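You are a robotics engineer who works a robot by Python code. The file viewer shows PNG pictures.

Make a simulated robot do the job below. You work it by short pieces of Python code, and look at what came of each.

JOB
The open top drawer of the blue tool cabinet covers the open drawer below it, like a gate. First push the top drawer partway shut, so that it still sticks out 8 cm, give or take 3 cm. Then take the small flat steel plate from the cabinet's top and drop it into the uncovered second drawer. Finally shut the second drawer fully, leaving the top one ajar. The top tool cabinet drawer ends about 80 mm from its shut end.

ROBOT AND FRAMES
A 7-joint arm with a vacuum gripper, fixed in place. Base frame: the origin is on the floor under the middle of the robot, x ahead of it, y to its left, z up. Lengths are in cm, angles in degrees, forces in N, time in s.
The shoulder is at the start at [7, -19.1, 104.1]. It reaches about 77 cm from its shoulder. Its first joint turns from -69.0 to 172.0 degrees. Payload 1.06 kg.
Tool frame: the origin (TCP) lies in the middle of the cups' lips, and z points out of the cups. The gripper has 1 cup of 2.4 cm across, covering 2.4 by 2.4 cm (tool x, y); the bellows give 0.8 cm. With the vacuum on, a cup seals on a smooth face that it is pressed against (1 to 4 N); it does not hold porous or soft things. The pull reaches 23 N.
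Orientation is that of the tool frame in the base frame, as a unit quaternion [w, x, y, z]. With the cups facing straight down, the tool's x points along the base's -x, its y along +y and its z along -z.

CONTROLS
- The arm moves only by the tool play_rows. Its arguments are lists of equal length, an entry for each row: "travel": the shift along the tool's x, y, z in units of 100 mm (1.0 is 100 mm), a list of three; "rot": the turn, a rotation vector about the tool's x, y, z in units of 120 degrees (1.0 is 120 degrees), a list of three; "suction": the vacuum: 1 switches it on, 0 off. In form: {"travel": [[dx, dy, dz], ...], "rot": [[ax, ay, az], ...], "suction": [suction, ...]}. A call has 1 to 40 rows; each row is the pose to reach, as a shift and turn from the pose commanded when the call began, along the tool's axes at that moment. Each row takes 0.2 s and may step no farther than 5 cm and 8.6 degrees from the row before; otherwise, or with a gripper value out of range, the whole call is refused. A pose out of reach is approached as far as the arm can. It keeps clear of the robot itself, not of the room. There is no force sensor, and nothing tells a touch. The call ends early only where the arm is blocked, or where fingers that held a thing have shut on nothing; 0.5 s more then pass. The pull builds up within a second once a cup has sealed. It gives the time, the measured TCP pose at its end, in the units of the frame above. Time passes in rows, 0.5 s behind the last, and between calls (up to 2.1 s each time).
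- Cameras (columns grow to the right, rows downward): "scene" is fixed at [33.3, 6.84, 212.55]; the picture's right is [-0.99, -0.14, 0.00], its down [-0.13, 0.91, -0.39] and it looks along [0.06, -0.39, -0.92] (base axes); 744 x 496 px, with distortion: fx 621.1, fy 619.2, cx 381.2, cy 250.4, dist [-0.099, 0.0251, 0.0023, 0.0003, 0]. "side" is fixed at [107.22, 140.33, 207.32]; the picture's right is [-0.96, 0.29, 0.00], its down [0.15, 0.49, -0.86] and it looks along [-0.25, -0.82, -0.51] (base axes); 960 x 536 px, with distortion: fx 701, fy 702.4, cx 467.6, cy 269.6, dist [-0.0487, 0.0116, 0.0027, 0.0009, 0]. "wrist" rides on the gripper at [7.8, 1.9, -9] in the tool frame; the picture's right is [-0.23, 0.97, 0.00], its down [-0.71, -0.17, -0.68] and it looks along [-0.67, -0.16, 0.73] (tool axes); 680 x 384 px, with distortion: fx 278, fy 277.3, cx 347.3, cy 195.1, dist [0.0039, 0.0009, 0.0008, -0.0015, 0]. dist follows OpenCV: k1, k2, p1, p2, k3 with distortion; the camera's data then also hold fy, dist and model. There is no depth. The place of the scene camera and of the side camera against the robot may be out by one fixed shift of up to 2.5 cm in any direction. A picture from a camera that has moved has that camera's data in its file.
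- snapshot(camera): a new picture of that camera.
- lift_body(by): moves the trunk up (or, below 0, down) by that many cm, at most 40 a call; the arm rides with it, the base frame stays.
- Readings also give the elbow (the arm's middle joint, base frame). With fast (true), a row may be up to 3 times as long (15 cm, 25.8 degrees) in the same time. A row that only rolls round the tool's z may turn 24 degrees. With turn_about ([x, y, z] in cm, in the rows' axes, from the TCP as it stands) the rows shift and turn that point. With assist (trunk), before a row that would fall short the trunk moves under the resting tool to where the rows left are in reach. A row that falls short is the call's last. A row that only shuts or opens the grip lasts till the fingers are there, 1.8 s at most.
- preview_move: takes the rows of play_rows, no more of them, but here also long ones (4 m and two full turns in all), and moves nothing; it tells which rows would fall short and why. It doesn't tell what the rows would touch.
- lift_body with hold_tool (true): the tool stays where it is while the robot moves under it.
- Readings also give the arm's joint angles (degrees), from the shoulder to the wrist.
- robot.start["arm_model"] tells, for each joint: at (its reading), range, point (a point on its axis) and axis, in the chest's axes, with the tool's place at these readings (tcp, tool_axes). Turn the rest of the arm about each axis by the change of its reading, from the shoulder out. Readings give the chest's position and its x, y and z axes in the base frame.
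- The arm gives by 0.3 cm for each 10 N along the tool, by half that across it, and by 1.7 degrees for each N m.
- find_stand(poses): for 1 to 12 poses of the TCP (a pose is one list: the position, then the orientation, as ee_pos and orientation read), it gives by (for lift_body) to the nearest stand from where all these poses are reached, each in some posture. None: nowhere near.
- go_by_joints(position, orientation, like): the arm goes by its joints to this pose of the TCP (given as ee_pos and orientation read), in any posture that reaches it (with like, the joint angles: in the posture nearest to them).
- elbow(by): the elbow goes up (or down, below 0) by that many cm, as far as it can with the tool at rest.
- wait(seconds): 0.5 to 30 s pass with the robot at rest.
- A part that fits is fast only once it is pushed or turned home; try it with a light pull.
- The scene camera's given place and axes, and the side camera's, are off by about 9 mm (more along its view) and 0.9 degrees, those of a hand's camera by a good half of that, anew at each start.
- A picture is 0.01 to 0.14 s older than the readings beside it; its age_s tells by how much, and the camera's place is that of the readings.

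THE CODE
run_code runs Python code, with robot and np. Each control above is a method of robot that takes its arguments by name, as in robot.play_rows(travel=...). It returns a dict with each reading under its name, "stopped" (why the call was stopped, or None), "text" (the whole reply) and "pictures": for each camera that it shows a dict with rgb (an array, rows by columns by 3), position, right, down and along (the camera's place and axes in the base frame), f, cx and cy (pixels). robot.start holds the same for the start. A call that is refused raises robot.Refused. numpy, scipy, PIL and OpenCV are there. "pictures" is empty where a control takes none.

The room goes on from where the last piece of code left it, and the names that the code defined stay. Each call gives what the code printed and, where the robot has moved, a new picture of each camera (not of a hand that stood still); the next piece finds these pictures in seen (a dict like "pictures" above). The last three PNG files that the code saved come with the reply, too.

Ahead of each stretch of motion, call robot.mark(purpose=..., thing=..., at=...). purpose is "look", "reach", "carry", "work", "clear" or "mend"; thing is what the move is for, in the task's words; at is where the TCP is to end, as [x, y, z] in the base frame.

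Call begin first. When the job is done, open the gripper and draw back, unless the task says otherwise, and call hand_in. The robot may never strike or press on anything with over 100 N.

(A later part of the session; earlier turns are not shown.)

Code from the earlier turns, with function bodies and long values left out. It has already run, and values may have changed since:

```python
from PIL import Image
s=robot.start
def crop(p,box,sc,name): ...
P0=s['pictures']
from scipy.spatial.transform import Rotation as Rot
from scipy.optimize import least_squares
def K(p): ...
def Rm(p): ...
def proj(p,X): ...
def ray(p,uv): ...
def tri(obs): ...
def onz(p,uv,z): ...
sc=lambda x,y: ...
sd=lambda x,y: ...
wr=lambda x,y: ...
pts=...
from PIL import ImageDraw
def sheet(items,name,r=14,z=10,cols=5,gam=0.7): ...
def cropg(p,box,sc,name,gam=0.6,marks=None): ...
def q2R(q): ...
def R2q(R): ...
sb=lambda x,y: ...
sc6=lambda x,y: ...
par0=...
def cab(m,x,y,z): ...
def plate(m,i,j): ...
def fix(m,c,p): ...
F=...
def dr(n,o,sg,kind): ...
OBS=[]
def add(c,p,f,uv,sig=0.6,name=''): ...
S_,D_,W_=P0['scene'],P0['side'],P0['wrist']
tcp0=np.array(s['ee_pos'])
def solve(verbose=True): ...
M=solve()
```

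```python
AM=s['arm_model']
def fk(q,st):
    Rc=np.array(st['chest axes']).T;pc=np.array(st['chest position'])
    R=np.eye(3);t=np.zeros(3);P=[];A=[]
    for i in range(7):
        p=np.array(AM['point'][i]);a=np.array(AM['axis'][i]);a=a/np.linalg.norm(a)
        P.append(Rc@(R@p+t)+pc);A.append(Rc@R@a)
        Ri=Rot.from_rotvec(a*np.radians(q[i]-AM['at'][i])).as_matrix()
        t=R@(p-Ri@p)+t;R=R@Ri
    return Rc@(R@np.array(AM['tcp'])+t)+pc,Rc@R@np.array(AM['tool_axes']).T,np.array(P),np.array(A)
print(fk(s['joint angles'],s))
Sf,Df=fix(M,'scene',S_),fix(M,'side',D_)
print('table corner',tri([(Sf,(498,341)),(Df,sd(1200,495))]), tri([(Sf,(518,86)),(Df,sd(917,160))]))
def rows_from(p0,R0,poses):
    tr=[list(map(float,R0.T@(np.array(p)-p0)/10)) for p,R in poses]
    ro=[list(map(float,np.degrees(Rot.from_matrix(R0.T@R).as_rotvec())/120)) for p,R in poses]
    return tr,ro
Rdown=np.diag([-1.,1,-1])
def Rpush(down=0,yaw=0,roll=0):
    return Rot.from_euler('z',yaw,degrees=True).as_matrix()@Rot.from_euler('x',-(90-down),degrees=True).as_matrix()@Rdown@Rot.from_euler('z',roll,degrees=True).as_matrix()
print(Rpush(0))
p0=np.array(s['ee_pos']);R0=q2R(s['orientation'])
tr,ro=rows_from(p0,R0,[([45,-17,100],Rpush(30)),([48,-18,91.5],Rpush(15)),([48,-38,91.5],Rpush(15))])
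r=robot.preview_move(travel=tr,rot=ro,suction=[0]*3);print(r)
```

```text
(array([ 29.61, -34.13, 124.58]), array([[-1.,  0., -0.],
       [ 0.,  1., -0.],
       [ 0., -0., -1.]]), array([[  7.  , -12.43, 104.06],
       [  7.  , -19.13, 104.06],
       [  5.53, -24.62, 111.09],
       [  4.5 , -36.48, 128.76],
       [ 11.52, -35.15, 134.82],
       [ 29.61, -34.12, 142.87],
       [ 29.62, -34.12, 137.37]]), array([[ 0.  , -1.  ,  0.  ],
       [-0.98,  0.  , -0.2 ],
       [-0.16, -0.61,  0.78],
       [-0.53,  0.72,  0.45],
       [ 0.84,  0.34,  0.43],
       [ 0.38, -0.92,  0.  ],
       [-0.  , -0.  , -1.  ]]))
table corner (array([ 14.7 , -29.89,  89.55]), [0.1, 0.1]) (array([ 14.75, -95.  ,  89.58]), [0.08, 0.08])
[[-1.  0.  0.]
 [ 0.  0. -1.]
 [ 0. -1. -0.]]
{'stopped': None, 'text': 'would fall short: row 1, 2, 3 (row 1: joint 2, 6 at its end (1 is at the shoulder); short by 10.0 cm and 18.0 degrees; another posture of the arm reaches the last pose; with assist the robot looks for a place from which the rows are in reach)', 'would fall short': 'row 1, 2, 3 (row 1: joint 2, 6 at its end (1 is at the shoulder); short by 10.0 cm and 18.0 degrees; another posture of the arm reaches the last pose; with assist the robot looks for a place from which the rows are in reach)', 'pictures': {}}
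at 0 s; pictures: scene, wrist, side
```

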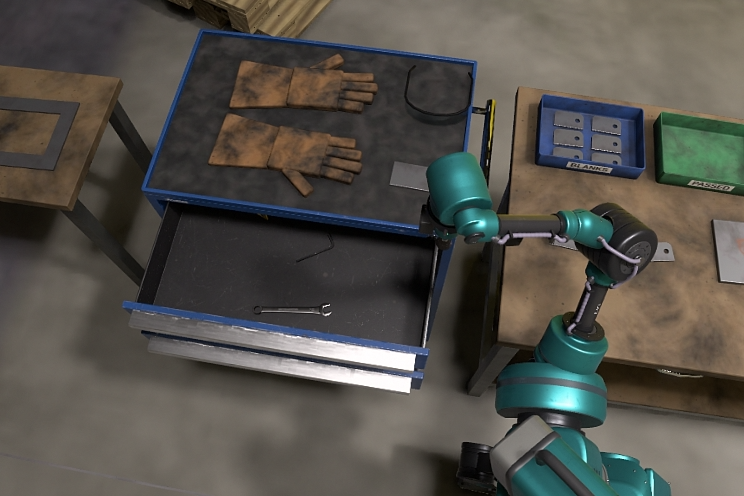

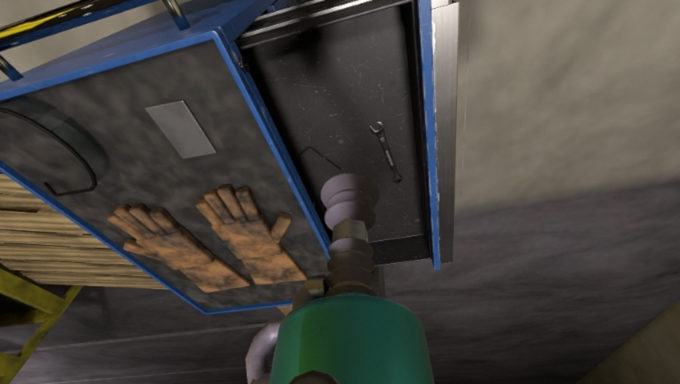

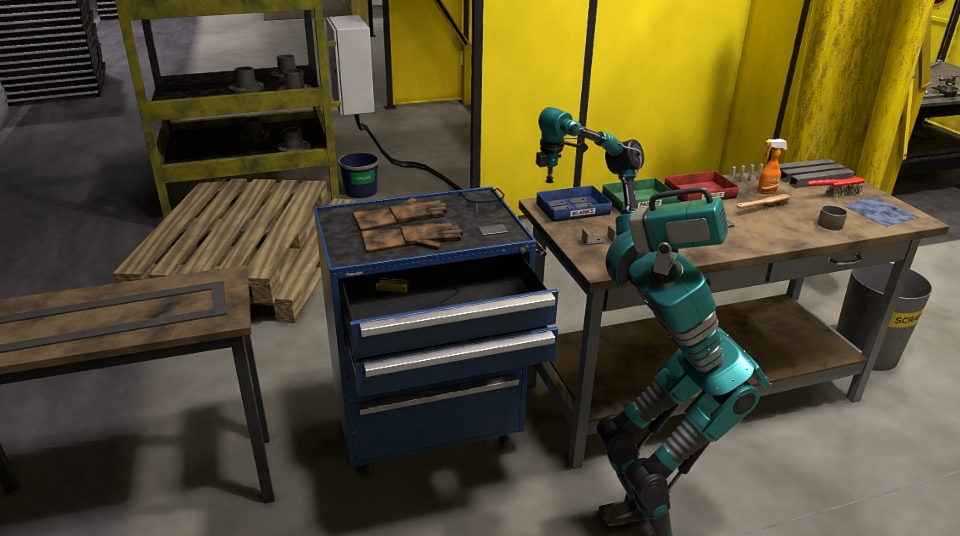

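```python
LO=np.array([r[0] for r in AM['range']]);HI=np.array([r[1] for r in AM['range']])
AX=[np.array(a)/np.linalg.norm(a) for a in AM['axis']];PT=[np.array(p) for p in AM['point']]
KX=[np.array([[0,-a[2],a[1]],[a[2],0,-a[0]],[-a[1],a[0],0]]) for a in AX];KX2=[k@k for k in KX]
def fk(q,st):
    Rc=np.array(st['chest axes']).T;pc=np.array(st['chest position'])
    R=Rc;t=pc;P=[];A=[]
    for i in range(7):
        P.append(R@PT[i]+t);A.append(R@AX[i]);th=np.radians(q[i]-AM['at'][i])
        Ri=np.eye(3)+np.sin(th)*KX[i]+(1-np.cos(th))*KX2[i]
        t=R@(PT[i]-Ri@PT[i])+t;R=R@Ri
    return R@np.array(AM['tcp'])+t,R@np.array(AM['tool_axes']).T,np.array(P),np.array(A)
def ik(p,R,q,st,n=60,clip=True):
    q=np.array(q,float)
    for _ in range(n):
        x,Rx,P,A=fk(q,st)
        e=np.r_[np.array(p)-x,30*Rot.from_matrix(R@Rx.T).as_rotvec()]
        if np.linalg.norm(e)<.02: return q,True
        J=np.r_[np.cross(A,x-P).T,30*A.T]
        dq=np.degrees(J.T@np.linalg.solve(J@J.T+1*np.eye(6),e))
        if clip:
            bad=((q<=LO)&(dq<0))|((q>=HI)&(dq>0))
            if bad.any():
                J[:,bad]=0;dq=np.degrees(J.T@np.linalg.solve(J@J.T+1*np.eye(6),e))
        dq*=min(1,20/np.abs(dq).max());q=q+dq
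        if clip:q=np.clip(q,LO,HI)
    return q,False
rng=np.random.default_rng(0)
def allik(p,R,st,n=80):
    out=[]
    for _ in range(n):
        q,ok=ik(p,R,rng.uniform(LO,HI),st)
        if ok and all(np.abs(q-o).max()>15 for o in out): out.append(q)
    return sorted(out,key=lambda q:(q[5]>0,q[1]>90,q[0]))
np.set_printoptions(precision=1)
for nm,p,R in [('push1 start',[50,-17,91.5],Rpush(15)),('push1 end',[50,-38,91.5],Rpush(15)),('plate',[37,-61.4,96.5],Rdown),('drop',[45,-29,71],Rdown),('push2 start',[45,-16,73.5],Rpush(0)),('push2 end',[45,-49,73.5],Rpush(0))]:
    print(nm)
    for q in allik(p,R,s): print('  ',q,'elbow',fk(q,s)[2][3])
```

```text
push1 start
code7:25: RuntimeWarning: divide by zero encountered in scalar divide
  dq*=min(1,20/np.abs(dq).max());q=q+dq
   [  68.4  -22.   -11.6   68.5  -91.9 -112.9  -15.8] elbow [26.2 -7.3 83.8]
   [ 148.8   -6.6 -146.9   95.   105.8 -107.7   74. ] elbow [ 34.4 -14.1 116. ]
   [ 65.9 -21.7 -14.9  95.2  77.8 112.3 137.6] elbow [25.3 -7.3 83. ]
   [ 143.2   -2.5 -142.3   68.4  -91.   115.  -131.3] elbow [ 35.6 -16.1 113.5]
push1 end
   [ 66.7  -9.8  11.9  82.1 -88.  -86.6 -27.7] elbow [ 26.8 -14.6  81.6]
   [  66.9   15.5  -19.7   84.2  -57.  -112.9  -19.8] elbow [ 26.5 -26.2  82. ]
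   [  71.2  -22.1   29.2   82.4 -103.5  -72.6  -26.3] elbow [27.4 -9.1 84.1]
   [ 146.    35.  -146.8  107.4   66.8 -113.4   64.8] elbow [ 31.2 -35.2 112.8]
   [ -32.2  147.    30.2  107.6   69.  -111.    65.9] elbow [ 31.3 -34.3 113.7]
   [ 64.9  16.1  -9.  107.3 113.8 114.1 134.7] elbow [ 25.7 -27.1  81.6]
   [ 68.4 -21.8  23.3 108.4  85.   73.7 128.4] elbow [26.5 -9.  83.2]
   [ 148.7   27.6 -147.    83.1 -112.9  105.2 -137.1] elbow [ 32.4 -31.7 114.8]
   [ 150.   -21.6  146.9   85.4  -48.4   52.1 -145.3] elbow [ 33.1  -9.5 116. ]
   [ -36.4  145.7   45.3   84.2 -123.1  113.  -141.1] elbow [ 31.8 -34.4 112.3]
plate
   [ 119.1   28.2   58.3   49.9  -66.6 -113.2  -72.8] elbow [ 32.5 -35.5 104.9]
   [ 128.2   25.2   74.1   48.8  -86.8 -104.   -74.6] elbow [ 32.8 -34.5 108.2]
   [ 137.4   85.1  -87.2   77.4   87.1 -109.2   -8.1] elbow [ 12.2 -48.9 105.7]
   [ 145.7   23.8  103.7   50.8 -122.8  -87.1  -71. ] elbow [ 31.3 -33.9 114.6]
   [ 162.7   84.6 -115.5   77.4   90.  -106.8   -8.1] elbow [ 11.8 -48.9 106.8]
   [ -58.5   95.2  110.5   77.3   85.2 -110.8   -8.3] elbow [ 12.4 -48.9 105.1]
   [ -31.9   95.    80.9   77.4   88.2 -108.2   -8.1] elbow [ 12.  -48.9 106.2]
   [  -8.1   95.9   54.    77.4   91.3 -105.6   -8.1] elbow [ 11.7 -48.9 107.2]
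   [  7.  135.4 -21.5  69.6 151.4 -69.9 -31.5] elbow [ 17.8 -41.  122. ]
   [ 15.7 124.8 -11.3  73.6 131.6 -76.3 -20.4] elbow [ 14.1 -44.2 119.5]
   [ 16.3 100.8  21.9  77.2  98.7 -99.3  -8.7] elbow [ 11.2 -48.6 109.9]
   [123.3  23.7  70.9  77.3  91.6 108.2  78.9] elbow [ 33.5 -33.7 106.2]
   [ 137.5   82.2  -83.2   49.1 -104.1  109.   144.7] elbow [ 13.5 -48.6 106.4]
   [142.8  21.1  88.3  76.3  68.5  88.8  82.5] elbow [ 32.1 -32.7 114.3]
   [154.8  23.2  99.2  74.3  52.9  78.6  89. ] elbow [ 29.3 -33.6 118.6]
   [164.9  27.3 108.7  71.5  37.3  72.   97.2] elbow [ 26.  -35.4 121.2]
   [ -46.9   97.9  102.4   49.2 -105.5  109.7  144.5] elbow [ 13.6 -48.6 106.1]
   [ -1.1 142.5 -55.3  64.6   8.5  68.6 114. ] elbow [ 20.2 -39.4 122.3]
   [  6.5 133.9 -42.9  59.3 -12.4  71.4 125.3] elbow [ 16.9 -42.2 121. ]
   [  6.6 103.3  25.   48.9 -81.   98.1 145.1] elbow [ 12.7 -48.2 110.4]
   [ 15.  114.5  -9.   51.  -55.5  86.4 141.3] elbow [ 13.  -46.8 114.9]
drop
   [  49.9   34.   -20.1  109.1   41.1 -112.1   29.3] elbow [ 18.  -35.2  80.8]
   [ 58.2  49.8 -38.4 111.3  55.9 -98.8  41.2] elbow [ 18.6 -41.   86.6]
   [  66.6  -21.5   35.8   92.3  -38.2 -109.4  -36.3] elbow [25.7 -9.6 82.2]
   [ 84.3  61.9 -74.5 112.5  68.1 -80.8  50.1] elbow [ 20.9 -44.4  94.8]
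   [101.4  63.1 -95.7 112.8  72.4 -72.6  52.9] elbow [ 22.2 -44.7  98.4]
   [ 130.2  -23.   135.    87.6 -103.5  -49.8  -56.1] elbow [ 35.5  -9.2 106.8]
   [ 139.5   51.3 -146.2  113.3   84.4  -47.6   58.2] elbow [ 26.8 -41.7 108.3]
   [-45.  125.2  40.6 113.3  82.1 -52.3  57.6] elbow [ 25.9 -42.7 106.6]
   [-30.2 147.   12.1 113.3  97.6 -26.4  57.6] elbow [ 30.8 -35.1 114.1]
   [ 65.5 -22.6  51.9 109.5 136.6 110.6 119.7] elbow [24.8 -9.6 81.5]
   [  69.6   54.9  -44.    88.6 -116.6   90.  -157.7] elbow [ 20.5 -42.6  90.6]
   [  84.8   59.6  -67.2   87.8 -107.1   80.6 -154. ] elbow [ 21.8 -43.8  94.7]
   [ 116.4   59.2 -112.5   87.2  -91.1   63.8 -151.3] elbow [ 24.6 -43.7 101.6]
   [ 126.9   55.9 -128.6   87.3  -84.1   56.8 -151.6] elbow [ 25.8 -42.9 104.3]
   [ 137.1   49.6 -147.    87.8  -73.4   47.2 -153.9] elbow [ 27.6 -41.1 107.6]
   [140.6 -14.7 147.  113.4  89.2  35.8  92. ] elbow [ 35.6 -13.  111.9]
   [ -56.2  122.9   56.3   87.2  -86.4   59.  -151.4] elbow [ 25.4 -43.2 103.5]
   [ -44.   129.5   35.2   87.7  -74.9   48.4 -153.4] elbow [ 27.3 -41.4 107.2]
   [ -35.3  140.2   14.3   89.5  -56.1   35.1 -161.4] elbow [ 29.7 -37.9 111.1]
push2 start
   [  50.9  -22.4   -5.7   47.5 -103.4 -108.9   18.9] elbow [19.3 -7.4 79. ]
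   [ 47.9 -22.1 -13.7  75.1  71.2 108.  172. ] elbow [17.9 -7.2 78.4]
push2 end
   [ 46.   14.    0.9  61.  -78.1 -82.5  12.9] elbow [ 17.5 -26.5  76.6]
   [ 47.1  26.1 -20.9  62.7 -57.3 -94.8  17.2] elbow [ 17.3 -31.5  78.4]
   [  49.4   -0.    26.7   61.  -103.7  -66.9   13.1] elbow [ 19.1 -20.4  76.3]
   [  55.2   -9.6   47.2   63.  -125.4  -55.2   18.1] elbow [ 21.2 -16.2  77.5]
   [  57.6   41.9  -57.    68.2  -25.4 -109.4   30.7] elbow [ 19.3 -37.5  83.3]
   [  66.8  -19.    75.2   69.1 -159.   -42.4   33.1] elbow [ 24.9 -11.9  80.7]
   [ 81.4 -23.  100.2  78.  164.  -36.4  56.3] elbow [ 29.  -10.   85.4]
   [102.8 -17.6 130.6  86.5 119.2 -45.2  83.9] elbow [ 34.4 -12.1  93.2]
   [ 107.8   42.7 -143.8   83.1   39.3 -110.4   71.7] elbow [ 29.2 -38.3  96.6]
   [112.3  -8.7 146.5  88.  101.7 -57.3  90.3] elbow [ 36.4 -16.2  97.3]
   [ -63.5  147.    17.2   85.7   55.  -101.9   81. ] elbow [ 32.5 -34.8  99.4]
   [ 43.6  20.7  -1.1  87.3 110.7  90.1 170. ] elbow [ 16.1 -29.7  77.2]
   [ 48.6  -4.1  27.4  88.1  84.4  62.9 166.3] elbow [ 18.7 -18.3  76.1]
   [ 59.  -16.2  46.4  86.8  64.4  47.2 172. ] elbow [ 22.8 -12.7  79. ]
   [  62.4   46.1  -47.3   81.3  149.2  113.2 -168.6] elbow [ 20.4 -39.4  86. ]
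   [  73.6  -22.5   67.3   82.4   35.9   37.5 -172. ] elbow [ 27.5 -10.   83.7]
   [  95.8  -19.5  102.5   69.8  -17.9   41.6 -137.3] elbow [ 33.4 -11.7  91.1]
   [ 102.1  -15.8  115.8   66.2  -35.    46.9 -128.3] elbow [ 34.8 -13.4  93.4]
   [ 102.2   44.4 -114.3   69.7 -161.6  111.5 -137. ] elbow [ 28.8 -38.4  95.5]
   [ 114.3   32.3 -146.8   64.2 -134.   100.7 -123.6] elbow [ 32.9 -33.9  98.7]
at 0 s; pictures: none, as the robot has not moved
```

```python
print('bracket',tri([(Sf,(553,243)),(Df,sd(1181,337))]))
def spheres(q,st):
    x,R,P,A=fk(q,st);L=[]
    S=P[1]
    for t,r in [(9,5),(15,3.5),(22,3.5)]: L.append(('upper',S+A[2]*t,r))
    for t in (-2.2,2.2): L.append(('elbow',P[3]+A[3]*t,6.2))
    link=P[5]-A[5]*7
    for t in (0,.33,.66,1): L.append(('fore',P[4]*(1-t)+link*t,3.5))
    for t in (-2,2): L.append(('wrist',P[5]+A[5]*t,5.2))
    for nm,v,r in [('flange',(0,0,-12),4.5),('cam',(9,2.2,-10.3),2.8),('box',(-3.2,0,-7.5),2.8),('body',(0,0,-6.5),2.2),('cup',(0,0,-1),1.3)]: L.append((nm,x+R@np.array(v),r))
    return L
def boxes(o1,o2):
    return dict(cab=([26,-95,0],[94,-49,96.8]),gloves=([44,-92,96],[88,-53,100]),glasses=([25,-93,96],[43,-76,103]),bar=([20,-88,87],[26,-55,94]),
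      d1=([28.5,-49,80.9],[91.5,-49+o1,93.1]),h1=([30.9,-49+o1,90.3],[89.2,-45.65+o1,92.7]),
      d2=([28.5,-49,68.3],[91.5,-49+o2,80.5]),h2=([30.9,-49+o2,77.7],[89.2,-45.65+o2,80.1]),
      table=([-120,-95,85],[14.7,-29.9,89.6]),leg=([-120,-92,0],[13,-32,86]),things=([-60,-92,89],[9,-45,95]))
def clear(q,st,B,skip=()):
    best=(99,'','')
    for nm,c,r in spheres(q,st):
        for bn,(lo,hi) in B.items():
            if (nm,bn) in skip or nm in skip: continue
            d=np.linalg.norm(np.maximum(0,np.maximum(lo-c,c-hi)))-r
            if d<best[0]:best=(round(d,1),nm,bn)
    return best
def draw(p,q,st,box,z,name):
    im=Image.fromarray(p['rgb']).crop(box);im=im.resize((im.width*z,im.height*z),Image.BICUBIC);d=ImageDraw.Draw(im)
    for nm,c,r in spheres(q,st):
        uv=(proj(p,c)[0]-box[:2]+.5)*z;rr=r*p['f']/np.dot(c-p['position'],p['along'])*z
        d.ellipse((uv[0]-rr,uv[1]-rr,uv[0]+rr,uv[1]+rr),outline=(255,0,0))
    im.save(name)
draw(Sf,s['joint angles'],s,(400,130,700,450),3,'a.png');draw(Df,s['joint angles'],s,(510,90,750,320),4,'b.png')
B0=boxes(25.1,27.2)
q0=np.array(s['joint angles'])
def jpath(qa,qb,st,B,n=20):
    X=[];c=(99,)
    for t in np.linspace(0,1,n+1):
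        q=qa+(qb-qa)*t;X.append(fk(q,st)[0]);cc=clear(q,st,B)
        if cc[0]<c[0]:c=cc+(round(t,2),)
    X=np.array(X);u=X[-1]-X[0];tt=np.clip((X-X[0])@u/(u@u),0,1)
    dev=np.linalg.norm(X-X[0]-tt[:,None]*u,axis=1).max()
    return dict(dev=round(dev,1),sink=round(min(X[0,2],X[-1,2])-X[:,2].min(),1),len=round(np.linalg.norm(np.diff(X,axis=0),axis=1).sum(),1),clear=c)
import time;t0=time.time()
for p,R in [([55,-15,93],Rpush(15)),([60,-15,93],Rpush(15)),([55,-15,100],Rpush(40))]:
    print(p)
    for q in allik(p,R,s,80): print('  ',q,'elb',fk(q,s)[2][3],jpath(q0,q,s,B0))
print(time.time()-t0)
```

```text
bracket (array([  4.9, -53.7,  89.8]), [0.44, 0.44])
[55, -15, 93]
   [  81.7  -23.   -10.    48.1  -85.4 -114.9   -6.8] elb [30.2 -6.9 88.9] {'dev': np.float64(47.8), 'sink': np.float64(16.1), 'len': np.float64(122.9), 'clear': (np.float64(-6.2), 'elbow', 'd1', np.float64(0.8))}
   [ 141.    -7.  -142.5   76.5   97.1 -115.    62.7] elb [ 35.7 -13.7 112.2] {'dev': np.float64(28.8), 'sink': np.float64(13.8), 'len': np.float64(91.0), 'clear': (np.float64(-5.2), 'wrist', 'gloves', np.float64(0.45))}
   [ 78.6 -22.8 -11.2  76.5  82.4 114.5 145. ] elb [29.3 -6.9 87.7] {'dev': np.float64(37.4), 'sink': np.float64(0.6), 'len': np.float64(95.6), 'clear': (np.float64(-6.1), 'elbow', 'd1', np.float64(0.8))}
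   [ 139.5  -10.  -146.8   47.9  -91.3  113.4 -145.6] elb [ 35.6 -12.3 111.3] {'dev': np.float64(46.1), 'sink': np.float64(13.7), 'len': np.float64(166.6), 'clear': (np.float64(-3.7), 'flange', 'gloves', np.float64(0.5))}
[60, -15, 93]
   [  99.   -23.    -6.1   16.7  -74.9 -112.     9.8] elb [33.7 -7.1 96.5] {'dev': np.float64(49.8), 'sink': np.float64(18.4), 'len': np.float64(131.5), 'clear': (np.float64(-6.2), 'elbow', 'd1', np.float64(0.7))}
   [ 131.5  -12.4 -147.    51.6   91.  -112.9   46.9] elb [ 36.1 -11.1 107.2] {'dev': np.float64(34.3), 'sink': np.float64(20.1), 'len': np.float64(104.8), 'clear': (np.float64(-5.7), 'elbow', 'd1', np.float64(0.65))}
   [ 92.9 -22.9  -2.8  51.5  87.8 112.3 158.2] elb [32.9 -7.3 93.6] {'dev': np.float64(43.8), 'sink': np.float64(2.4), 'len': np.float64(114.7), 'clear': (np.float64(-6.2), 'elbow', 'd1', np.float64(0.7))}
   [ 126.1  -14.8 -135.6   17.  -113.5  113.3 -165.1] elb [ 35.7  -9.5 104.7] {'dev': np.float64(51.8), 'sink': np.float64(19.2), 'len': np.float64(168.6), 'clear': (np.float64(-6.2), 'elbow', 'd1', np.float64(0.65))}
[55, -15, 100]
   [ 148.4    8.3 -120.6   81.5   97.8 -115.    58.5] elb [ 34.4 -21.1 116.8] {'dev': np.float64(27.7), 'sink': np.float64(11.0), 'len': np.float64(82.4), 'clear': (np.float64(-2.2), 'box', 'd1', np.float64(0.65))}
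   [ 161.9   -6.8 -147.    79.6  120.5  -94.2   50.8] elb [ 31.  -14.  121.8] {'dev': np.float64(25.2), 'sink': np.float64(12.4), 'len': np.float64(85.6), 'clear': (np.float64(-3.1), 'wrist', 'gloves', np.float64(0.45))}
   [ 147.1    5.9 -121.5   53.4  -93.7  115.  -149.5] elb [ 34.8 -19.8 116.2] {'dev': np.float64(42.8), 'sink': np.float64(6.4), 'len': np.float64(144.0), 'clear': (np.float64(-0.2), 'elbow', 'cab', np.float64(0.6))}
   [ 155.8   -1.9 -146.1   54.1  -70.3  102.6 -151. ] elb [ 33.  -16.6 119.4] {'dev': np.float64(44.4), 'sink': np.float64(7.8), 'len': np.float64(155.3), 'clear': (np.float64(-0.4), 'elbow', 'cab', np.float64(0.55))}
6.934589147567749
at 0 s; pictures: a.png, b.png
```

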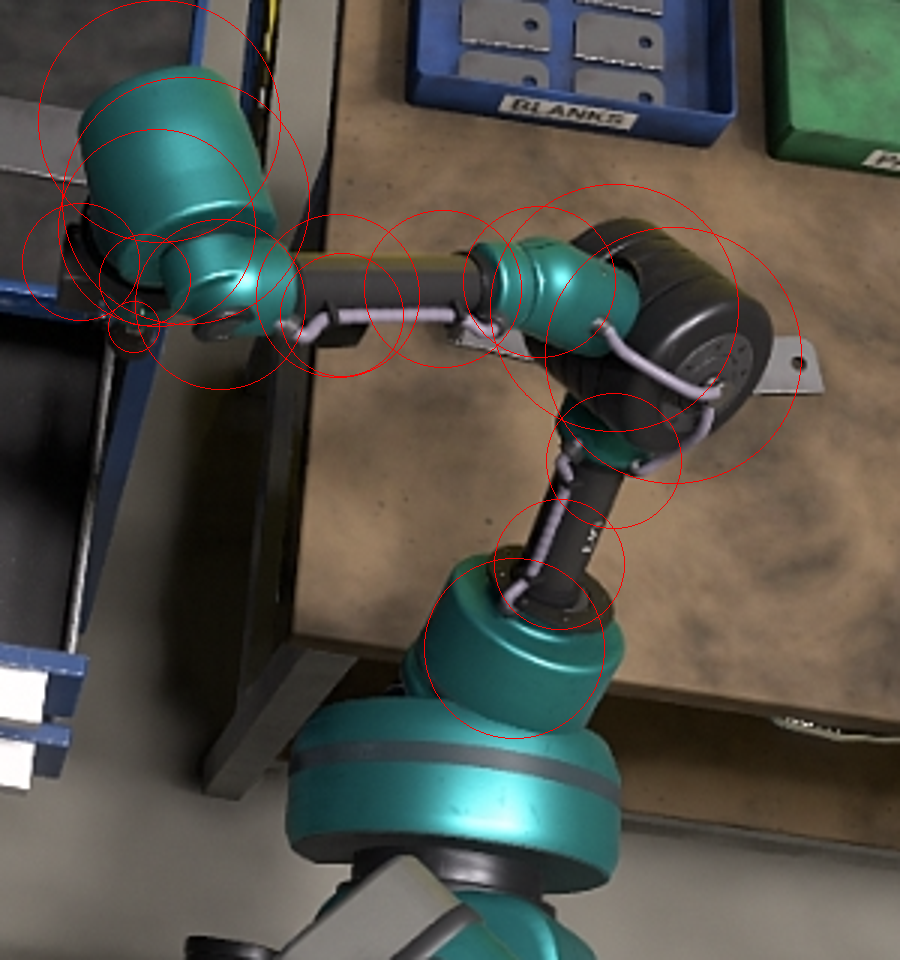

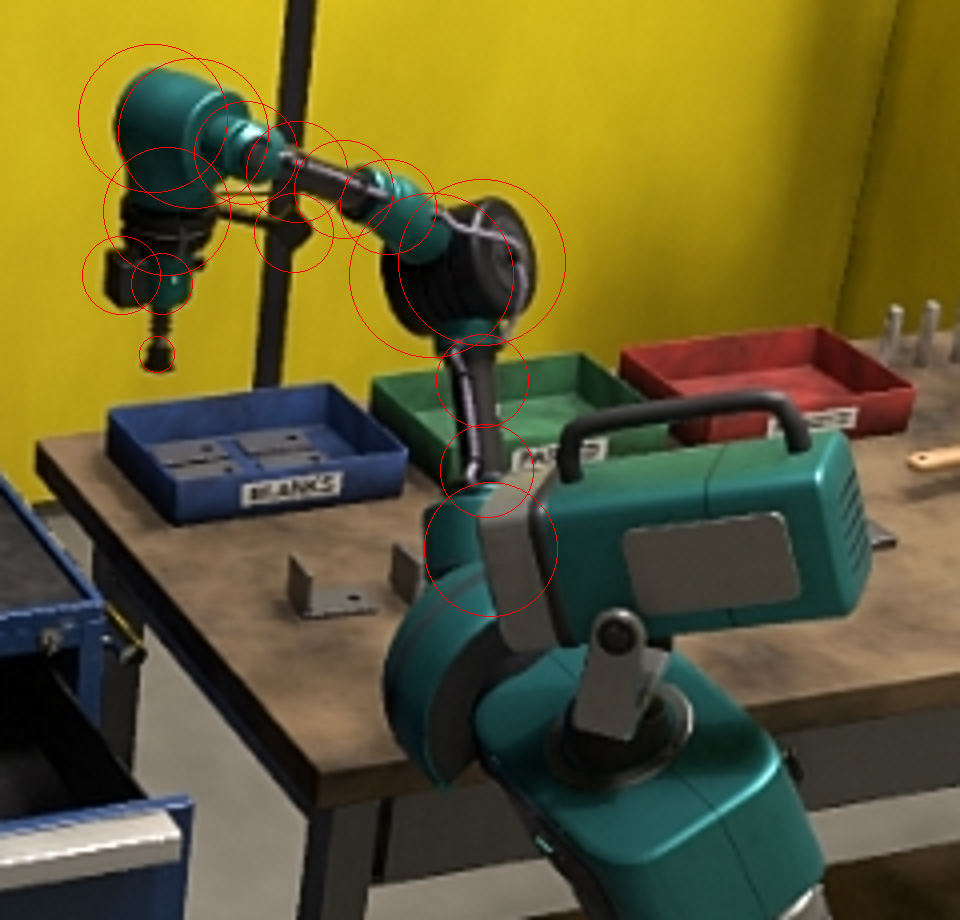

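```python
def spheres(q,st):
    x,R,P,A=fk(q,st);L=[]
    S=P[1]
    for t,r in [(7,5.5),(14,2.5),(22,3)]: L.append(('upper',S+A[2]*t,r))
    for t in (-2,2): L.append(('elbow',P[3]+A[3]*t,5))
    link=P[5]-A[5]*7
    for t in (0,.25,.5,.75,1): L.append(('fore',P[4]*(1-t)+link*t,2.8))
    for t in (-1.5,1.5): L.append(('wrist',P[5]+A[5]*t,4.3))
    for nm,v,r in [('flange',(0,0,-12),4.),('cam',(9,2.2,-10.3),2.3),('box',(-3.2,0,-7.5),2.8),('body',(0,0,-6.5),2.2),('cup',(0,0,-1),1.3)]: L.append((nm,x+R@np.array(v),r))
    return L
def clear(q,st,B,skip=()):
    L=[l for l in spheres(q,st) if l[0] not in skip]
    C=np.array([l[1] for l in L])[:,None];r=np.array([l[2] for l in L])[:,None]
    lo=np.array([b[0] for b in B.values()])[None];hi=np.array([b[1] for b in B.values()])[None]
    d=np.linalg.norm(np.maximum(0,np.maximum(lo-C,C-hi)),axis=2)-r
    i,j=np.unravel_index(d.argmin(),d.shape)
    return (round(float(d[i,j]),2),L[i][0],list(B)[j])
def jpath(qa,qb,st,B,n=14):
    X=[];c=(99,)
    for t in np.linspace(0,1,n+1):
        q=qa+(qb-qa)*t;X.append(fk(q,st)[0]);cc=clear(q,st,B)
        if cc[0]<c[0]:c=cc+(round(float(t),2),)
    X=np.array(X);u=X[-1]-X[0];tt=np.clip((X-X[0])@u/(u@u),0,1)
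    dev=np.linalg.norm(X-X[0]-tt[:,None]*u,axis=1).max()
    return dict(dev=round(float(dev),2),sink=round(float(min(X[0,2],X[-1,2])-X[:,2].min()),2),len=round(float(np.linalg.norm(np.diff(X,axis=0),axis=1).sum()),2),clear=c)
goal=np.array([57,-16,94]);zg=Rpush(20)[:,2]
def cost(q):
    j=jpath(q0,q,s,B0);x,R,_,_=fk(q,s)
    return j['len']+np.linalg.norm(x-goal)+.15*np.degrees(np.arccos(R[:,2]@zg))+10*max(0,4-j['clear'][0])+10*max(0,j['dev']-17)+10*max(0,j['sink']-3)
def cem(cost,mu,sg,it=25,N=50,lo=LO+4,hi=HI-4):
    mu=np.array(mu,float);C=np.diag(np.array(sg,float)**2);best=(1e9,None)
    for _ in range(it):
        Q=np.clip(rng.multivariate_normal(mu,C,N),lo,hi);c=np.array([cost(q) for q in Q]);i=np.argsort(c)[:N//5]
        if c[i[0]]<best[0]:best=(c[i[0]],Q[i[0]])
        D=Q[i]-mu;C=.6*C+.4*D.T@D/len(i);mu=Q[i].mean(0)
    return best
t0=time.time()
for q2max in (50,25,5):
    hi=HI-3;hi[1]=q2max
    c,qb=cem(cost,[160,q2max,-110,80,110,-100,40],[10,15,20,15,20,15,0.01],hi=hi)
    x,R,P,_=fk(qb,s);print(c,qb,x,R[:,2],P[3],jpath(q0,qb,s,B0),time.time()-t0)
    for t in np.linspace(0,1,6): x,R,P,_=fk(q0+(qb-q0)*t,s);print('    ',x,R[:,2],P[3])
```

```text
80.06452418306769 [ 166.5   49.6 -106.7  141.   118.6 -110.9   39.9] [ 34.2 -22.7 100.9] [ 0.  -0.5 -0.9] [ 22.7 -40.3 119. ] {'dev': 16.98, 'sink': 1.47, 'len': 49.41, 'clear': (4.04, 'elbow', 'things', 0.57)} 7.277884006500244
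     [ 29.6 -34.1 124.6] [-0. -0. -1.] [  4.5 -36.5 128.8]
     [ 25.  -43.7 115.3] [ 0.   0.2 -1. ] [ -0.7 -44.2 119.3]
     [ 27.6 -42.4 104.8] [-0.1  0.4 -0.9] [  2.3 -48.6 109.5]
     [ 32.6 -34.   99.9] [-0.2  0.3 -0.9] [ 11.1 -49.1 105.5]
     [ 34.7 -25.5  99.5] [-0.2 -0.  -1. ] [ 19.7 -46.1 109.4]
     [ 34.2 -22.7 100.9] [ 0.  -0.5 -0.9] [ 22.7 -40.3 119. ]
82.24419273581269 [ 167.    25.  -111.6  139.2  123.8 -110.9   40. ] [ 33.3 -17.4  99.8] [ 0.1 -0.8 -0.6] [ 27.4 -29.5 123.9] {'dev': 16.96, 'sink': 1.26, 'len': 54.7, 'clear': (4.0, 'elbow', 'cab', 0.64)} 15.755190134048462
     [ 29.6 -34.1 124.6] [-0. -0. -1.] [  4.5 -36.5 128.8]
     [ 26.2 -43.4 113.3] [ 0.   0.3 -0.9] [  0.6 -45.5 117.4]
     [ 30.6 -38.7 102.5] [-0.2  0.5 -0.9] [  6.9 -49.3 107. ]
     [ 34.8 -26.6  98.9] [-0.3  0.3 -0.9] [ 18.7 -47.1 104.9]
     [ 34.4 -17.5  98.5] [-0.3 -0.2 -0.9] [ 27.5 -39.8 112.4]
     [ 33.3 -17.4  99.8] [ 0.1 -0.8 -0.6] [ 27.4 -29.5 123.9]
103.88359889005201 [ 167.     5.   -73.4  141.   161.  -111.    40. ] [ 18.3  -9.4 103.4] [ 0.2 -0.8 -0.6] [ 27.3 -19.  126.5] {'dev': 12.19, 'sink': 0.0, 'len': 54.06, 'clear': (3.38, 'elbow', 'cab', 0.57)} 24.27765989303589
     [ 29.6 -34.1 124.6] [-0. -0. -1.] [  4.5 -36.5 128.8]
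     [ 26.4 -39.6 115.2] [ 0.   0.4 -0.9] [  1.5 -46.3 116.2]
     [ 29.4 -32.2 108.9] [-0.2  0.6 -0.7] [ 10.1 -49.2 105.6]
     [ 28.9 -19.  108.7] [-0.4  0.4 -0.8] [ 23.6 -44.5 105.4]
     [ 22.5  -9.8 107.4] [-0.3 -0.2 -0.9] [ 31.2 -33.4 115.4]
     [ 18.3  -9.4 103.4] [ 0.2 -0.8 -0.6] [ 27.3 -19.  126.5]
at 0 s; pictures: none, as the robot has not moved
```

```python
def nullscan(p,R,q,st,n=40,step=4):
    q,ok=ik(p,R,q,st)
    if not ok: return []
    out=[q]
    for sg in (1,-1):
        qq=q.copy();prev=None
        for _ in range(n):
            x,Rx,P,A=fk(qq,st);J=np.r_[np.cross(A,x-P).T,30*A.T];v=np.linalg.svd(J)[2][-1]
            v=v*(sg*np.sign(v[2]) if prev is None else np.sign(v@prev));prev=v
            qq,ok=ik(p,R,qq+step*v,st,clip=False)
            if not ok or (qq<LO).any() or (qq>HI).any():break
            out=out+[qq] if sg>0 else [qq]+out
    return out
marg=lambda q:float(np.minimum(q-LO,HI-q).min())
for x in (45,50,55,58):
  for tilt,yaw in ((10,0),(15,0),(20,0),(25,0),(15,10),(0,15),(0,20)):
    o=[]
    for y in (-17,-37.5):
        L=nullscan([x,y,91],Rpush(tilt,yaw),[148,0,-145,90,100,-105,70],s)
        if L: q=max(L,key=marg);o.append((round(marg(q),1),q.round(0)))
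        else:o.append(None)
    print(x,tilt,yaw,o)
```

```text
45 10 0 [(2.4, array([ 149.,   -5., -144.,  107.,  109., -113.,   85.])), None]
45 15 0 [(5.1, array([ 151.,   -3., -142.,  108.,  109., -110.,   85.])), None]
45 20 0 [(6.7, array([ 152.,   -1., -140.,  109.,  109., -107.,   84.])), None]
45 25 0 [(8.6, array([ 152.,    4., -137.,  111.,  107., -106.,   84.])), (1.6, array([ 151.,   44., -144.,  122.,   70., -113.,   69.]))]
45 15 10 [(5.7, array([ 152.,   -1., -141.,  116.,  100., -108.,   85.])), None]
45 0 15 [None, None]
45 0 20 [None, None]
50 10 0 [(0.2, array([ 144.,   -5., -145.,   94.,  102., -115.,   76.])), None]
50 15 0 [(2.8, array([ 146.,   -3., -143.,   95.,  102., -112.,   76.])), (0.2, array([ 145.,   34., -147.,  107.,   68., -113.,   66.]))]
50 20 0 [(5.5, array([ 147.,   -1., -141.,   96.,  102., -110.,   75.])), (2.4, array([ 146.,   36., -145.,  108.,   68., -111.,   64.]))]
50 25 0 [(8.0, array([ 148.,    2., -139.,   98.,  103., -107.,   75.])), (4.8, array([ 147.,   39., -142.,  109.,   69., -109.,   62.]))]
50 15 10 [(4.9, array([ 148.,   -0., -142.,  104.,   93., -110.,   76.])), (0.9, array([ 144.,   41., -144.,  114.,   53., -114.,   61.]))]
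50 0 15 [None, None]
50 0 20 [None, None]
55 10 0 [(0.0, array([ 138.,   -7., -147.,   77.,   95., -115.,   64.])), (2.1, array([ 138.,   28., -144.,   91.,   63., -113.,   58.]))]
55 15 0 [(2.2, array([ 140.,   -5., -145.,   79.,   96., -112.,   64.])), (3.8, array([ 139.,   30., -142.,   92.,   64., -111.,   56.]))]
55 20 0 [(4.0, array([ 142.,   -3., -143.,   80.,   98., -109.,   65.])), (5.6, array([ 141.,   31., -141.,   93.,   67., -108.,   56.]))]
55 25 0 [(6.2, array([ 142.,    0., -139.,   82.,   96., -109.,   65.])), (8.4, array([ 141.,   34., -139.,   93.,   68., -106.,   54.]))]
55 15 10 [(4.1, array([ 142.,   -1., -143.,   90.,   87., -109.,   66.])), (5.1, array([ 139.,   37., -140.,  100.,   52., -110.,   53.]))]
55 0 15 [None, None]
55 0 20 [None, (0.4, array([ 134.,   38., -145.,  102.,   32., -115.,   53.]))]
58 10 0 [(0.0, array([ 133.,   -8., -147.,   64.,   89., -115.,   56.])), (4.4, array([ 133.,   25., -142.,   79.,   60., -111.,   51.]))]
58 15 0 [(2.3, array([ 134.,   -7., -145.,   66.,   91., -113.,   56.])), (6.1, array([ 134.,   27., -139.,   81.,   62., -109.,   50.]))]
58 20 0 [(4.3, array([ 136.,   -5., -142.,   68.,   92., -111.,   57.])), (8.0, array([ 137.,   28., -139.,   82.,   65., -106.,   50.]))]
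58 25 0 [(6.5, array([ 138.,   -3., -139.,   70.,   93., -108.,   57.])), (10.7, array([ 137.,   30., -136.,   83.,   67., -104.,   49.]))]
58 15 10 [(4.3, array([ 138.,   -2., -143.,   79.,   83., -109.,   59.])), (8.1, array([ 135.,   33., -137.,   90.,   51., -107.,   49.]))]
58 0 15 [None, (3.4, array([ 132.,   32., -144.,   90.,   39., -112.,   51.]))]
58 0 20 [(0.0, array([ 135.,   -2., -147.,   86.,   68., -115.,   61.])), (15.6, array([ 73.,  29., -45.,  77., -44., -99.,  -4.]))]
at 0 s; pictures: none, as the robot has not moved
```

```python
def best_post(p,R,q,st):
    return max(nullscan(p,R,q,st),key=marg)
res={}
for key,(pp,tl) in dict(a=([54,-15.5,92],25),b=([51,-16,95],30)).items():
    qe=best_post(pp,Rpush(tl),[148,0,-140,90,100,-105,70],s)
    def cost(q):
        c=0
        for a,b in ((q0,q),(q,qe)):
            j=jpath(a,b,s,B0,10)
            c+=j['len']+10*max(0,(4.5 if a is q0 else 3.5)-j['clear'][0])+10*max(0,j['dev']-15)+10*max(0,j['sink']-2)
            Rs=[fk(a+(b-a)*t,s)[1] for t in np.linspace(0,1,6)]
            c+=.12*sum(np.degrees(np.arccos(np.clip((np.trace(A.T@B)-1)/2,-1,1))) for A,B in zip(Rs,Rs[1:]))
        return c
    c,qv=cem(cost,[140,88,-80,110,110,-108,40],[15,10,20,15,15,8,10],it=30,N=50)
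    res[key]=(qv,qe)
    print(key,c,qv,qe,jpath(q0,qv,s,B0,30),jpath(qv,qe,s,B0,30))
    for a,b in ((q0,qv),(qv,qe)):
        for t in np.linspace(0,1,7): q=a+(b-a)*t;x,R,P,_=fk(q,s);print('    ',x,R[:,2],R[:,0],P[3],clear(q,s,B0))
```

```text
a 84.10039218757791 [ 130.5   91.2  -38.9  140.   134.  -110.9   68.8] [ 145.1   -2.9 -140.    83.4  101.3 -107.7   65.9] {'dev': 10.17, 'sink': 0.0, 'len': 29.38, 'clear': (5.33, 'elbow', 'things', 0.93)} {'dev': 4.9, 'sink': 2.12, 'len': 38.41, 'clear': (3.56, 'cup', 'h1', 0.6)}
     [ 29.6 -34.1 124.6] [-0. -0. -1.] [-1.  0.  0.] [  4.5 -36.5 128.8] (15.44, 'upper', 'table')
     [ 25.6 -38.6 121.6] [ 0.1  0.1 -1. ] [-1.   0.2 -0. ] [ -0.1 -40.3 124.5] (14.17, 'upper', 'table')
     [ 23.5 -40.7 117.3] [ 0.1  0.2 -1. ] [-1.   0.3 -0.1] [ -2.4 -43.6 119.2] (12.74, 'upper', 'table')
     [ 23.4 -40.5 113.1] [ 0.1  0.2 -1. ] [-1.   0.3 -0.1] [ -2.4 -46.2 113.9] (11.36, 'upper', 'table')
     [ 24.6 -38.2 109.9] [ 0.1  0.2 -1. ] [-1.   0.3 -0.1] [ -0.2 -48.  109.5] (8.35, 'elbow', 'things')
     [ 26.2 -34.6 108.1] [ 0.2  0.2 -1. ] [-1.   0.2 -0.1] [  3.5 -49.1 106.9] (5.8, 'elbow', 'things')
     [ 27.4 -30.4 107.3] [ 0.2  0.1 -1. ] [-1.   0.1 -0.2] [  7.8 -49.3 106.5] (5.5, 'elbow', 'things')
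     [ 27.4 -30.4 107.3] [ 0.2  0.1 -1. ] [-1.   0.1 -0.2] [  7.8 -49.3 106.5] (5.5, 'elbow', 'things')
     [ 33.8 -26.5 105.2] [ 0.   0.2 -1. ] [-1.  0. -0.] [ 16.3 -47.7 107.7] (7.73, 'elbow', 'cab')
     [ 39.1 -21.9 101.4] [-0.1  0.1 -1. ] [-1.  -0.   0.1] [ 23.7 -43.8 109.3] (7.19, 'elbow', 'cab')
     [ 43.  -17.9  96.5] [-0.3 -0.1 -1. ] [-1.  -0.1  0.3] [ 29.6 -38.1 111. ] (4.23, 'cup', 'h1')
     [ 46.1 -15.8  92. ] [-0.3 -0.4 -0.9] [-1.   0.   0.3] [ 33.5 -31.1 112.6] (3.88, 'cup', 'h1')
     [ 49.6 -15.6  89.9] [-0.2 -0.7 -0.7] [-1.   0.   0.2] [ 35.4 -23.4 113.8] (4.35, 'cup', 'h1')
     [ 54.  -15.5  92. ] [ 0.  -0.9 -0.4] [-1.  0. -0.] [ 35.2 -15.7 114.5] (4.66, 'cup', 'h1')
b 79.33525668657697 [ 125.6   94.   -35.7  139.6  133.9 -111.    63.9] [ 154.6    1.1 -138.    95.1  107.1 -104.5   68.8] {'dev': 9.47, 'sink': 0.0, 'len': 28.36, 'clear': (5.31, 'elbow', 'things', 1.0)} {'dev': 5.35, 'sink': 2.07, 'len': 35.67, 'clear': (4.66, 'cup', 'h1', 0.97)}
     [ 29.6 -34.1 124.6] [-0. -0. -1.] [-1.  0.  0.] [  4.5 -36.5 128.8] (15.44, 'upper', 'table')
     [ 25.7 -38.4 121.7] [ 0.1  0.1 -1. ] [-1.   0.2 -0. ] [  0.1 -40.1 124.8] (14.25, 'upper', 'table')
     [ 23.6 -40.5 117.6] [ 0.1  0.1 -1. ] [-1.   0.2 -0.1] [ -2.3 -43.3 119.8] (12.9, 'upper', 'table')
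     [ 23.3 -40.5 113.4] [ 0.1  0.2 -1. ] [-1.   0.3 -0.1] [ -2.6 -45.8 114.7] (11.58, 'upper', 'table')
     [ 24.3 -38.7 110.1] [ 0.1  0.2 -1. ] [-1.   0.3 -0.1] [ -0.9 -47.7 110.4] (9.18, 'elbow', 'things')
     [ 25.8 -35.4 107.9] [ 0.2  0.2 -1. ] [-1.   0.2 -0.1] [  2.3 -48.9 107.4] (6.28, 'elbow', 'things')
     [ 27.  -31.5 106.8] [ 0.2  0.1 -1. ] [-1.   0.1 -0.2] [  6.4 -49.3 106.3] (5.31, 'elbow', 'things')
     [ 27.  -31.5 106.8] [ 0.2  0.1 -1. ] [-1.   0.1 -0.2] [  6.4 -49.3 106.3] (5.31, 'elbow', 'things')
     [ 32.9 -27.3 104.9] [ 0.   0.2 -1. ] [-1. -0. -0.] [ 14.8 -48.2 107.2] (7.94, 'upper', 'things')
     [ 37.6 -22.2 101.9] [-0.1  0.1 -1. ] [-1.  -0.1  0.1] [ 22.3 -44.8 109. ] (6.81, 'elbow', 'cab')
     [ 40.9 -17.6  98.2] [-0.2 -0.1 -1. ] [-1.  -0.1  0.2] [ 28.1 -39.5 111.7] (5.86, 'cup', 'h1')
     [ 43.7 -15.1  94.7] [-0.2 -0.4 -0.9] [-1.  -0.1  0.3] [ 31.9 -32.8 114.5] (5.19, 'cup', 'h1')
     [ 46.9 -14.9  92.9] [-0.1 -0.6 -0.8] [-1.  -0.   0.2] [ 33.6 -25.4 117.1] (5.04, 'cup', 'h1')
     [ 51. -16.  95.] [ 0.  -0.9 -0.5] [-1.  0. -0.] [ 33.3 -17.8 119.1] (4.8, 'cup', 'h1')
at 0 s; pictures: none, as the robot has not moved
```

```python
qv,qe=res['a']
qv=qv.copy();qv[3]=138;qv[5]=-110
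print(jpath(q0,qv,s,B0,30),jpath(qv,qe,s,B0,30))
def goj(q,st):
    x,R,_,_=fk(q,st)
    return robot.go_by_joints(position=[float(v) for v in x],orientation=[float(v) for v in R2q(R)],like=[float(v) for v in q])
robot.mark(purpose='reach',thing='top drawer',at=[54,-15.5,92])
st=goj(qv,s);print(st['text'])
qn=np.array(st['joint angles'])
qe=best_post([54,-15.5,92],Rpush(25),qe,st)
j=jpath(qn,qe,st,B0,30);print(j)
if st['stopped'] is None and j['clear'][0]>2.8 and j['dev']<15 and j['sink']<4:
    st=goj(qe,st);print(st['text'])
```

```text
{'dev': 10.3, 'sink': 0.0, 'len': 29.2, 'clear': (5.33, 'elbow', 'things', 0.93)} {'dev': 4.85, 'sink': 2.1, 'len': 38.45, 'clear': (3.55, 'cup', 'h1', 0.6)}
time_s: 2.8
ee_pos: [27.88, -30.51, 108.03]
orientation: [0.118, 0.068, 0.986, 0.101]
joint angles: [123.0, 91.1, -31.4, 137.8, 134.1, -109.9, 68.8]
elbow: [7.62, -49.18, 106.0]
trunk travel left (down, up): [-33.6, 15.7]
chest position: [5.3, 0.06, 104.96]
chest axes: [[0.8593, 0.0, -0.5115], [0.0, 1.0, 0.0], [0.5115, 0.0, 0.8593]]
{'dev': 5.98, 'sink': 2.76, 'len': 39.72, 'clear': (4.0, 'cup', 'h1', 0.53)}
time_s: 5.9
ee_pos: [53.97, -15.46, 92.09]
orientation: [-0.001, 0.0, 0.843, -0.537]
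joint angles: [143.3, -1.2, -137.2, 83.2, 98.6, -110.4, 66.2]
elbow: [35.49, -16.78, 113.55]
trunk travel left (down, up): [-33.6, 15.7]
chest position: [5.18, 0.05, 105.23]
chest axes: [[0.8604, 0.0, -0.5096], [0.0, 1.0, 0.0], [0.5096, 0.0, 0.8604]]
at 6 s; pictures: scene, wrist, side
```

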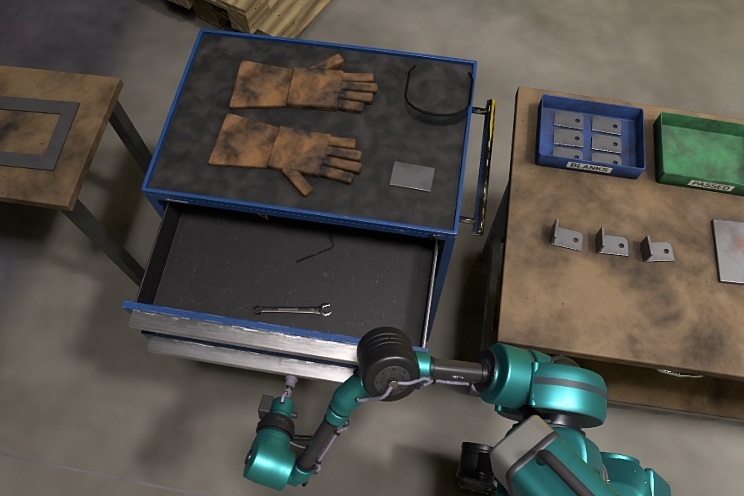

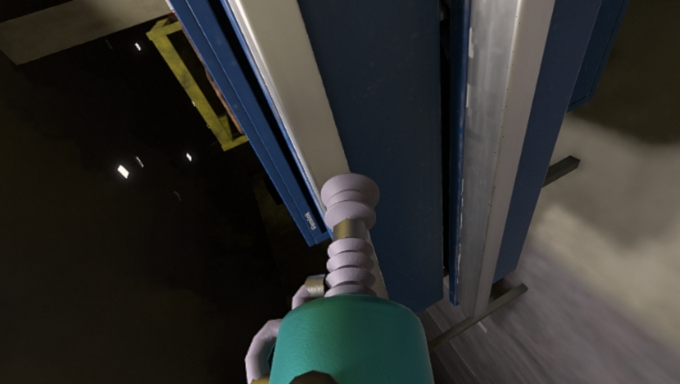

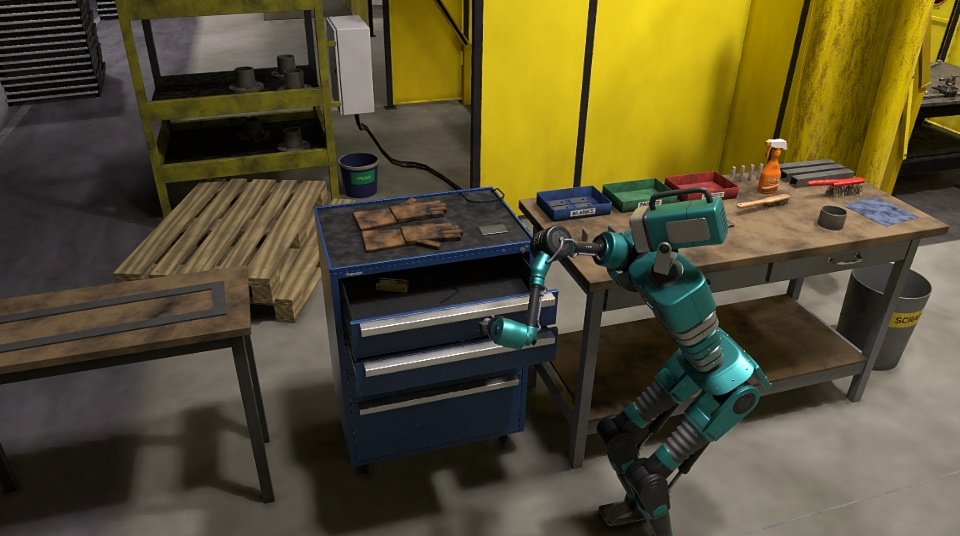

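```python
P1=dict(seen);st1=st
np.set_printoptions(precision=2)
def overlay(c,p,m,o1,o2,name,box=None,z=2,gam=.7,extra=()):
    pf=fix(m,c,p);a=(255*(p['rgb']/255.)**gam).astype(np.uint8)
    if box is None: box=(0,0,a.shape[1],a.shape[0])
    im=Image.fromarray(a).crop(box);im=im.resize((im.width*z,im.height*z),Image.BICUBIC);d=ImageDraw.Draw(im)
    L=[(F['top_FL'](m),F['top_FR'](m))]
    for n,o in ((1,o1),(2,o2)):
        for k in ('d','db','h','hb'): L.append((dr(n,o,1,k)(m),dr(n,o,-1,k)(m)))
    X=np.vstack([np.linspace(a_,b_,40) for a_,b_ in L]+[np.atleast_2d(e) for e in extra])
    X=X[(X-pf['position'])@pf['along']>2]
    for uv in proj(pf,X):
        x,y=(uv-box[:2]+.5)*z
        if abs(x)<5000 and abs(y)<5000:d.ellipse((x-1.5,y-1.5,x+1.5,y+1.5),fill=(255,0,0))
    im.save(name)
overlay('wrist',P1['wrist'],M,'o1','o2','a.png')
overlay('scene',P1['scene'],M,'o1','o2','b.png',(250,330,340,420),10,extra=[st['ee_pos']])
Sf1=fix(M,'scene',P1['scene'])
sheet([(k,P1['scene'],proj(Sf1,F[k](M))[0]) for k in ['pl_BL','pl_FL','pl_FR','pl_BR','top_FR']],'c.png')
```

```text
at 6 s; pictures: a.png, b.png, c.png
```

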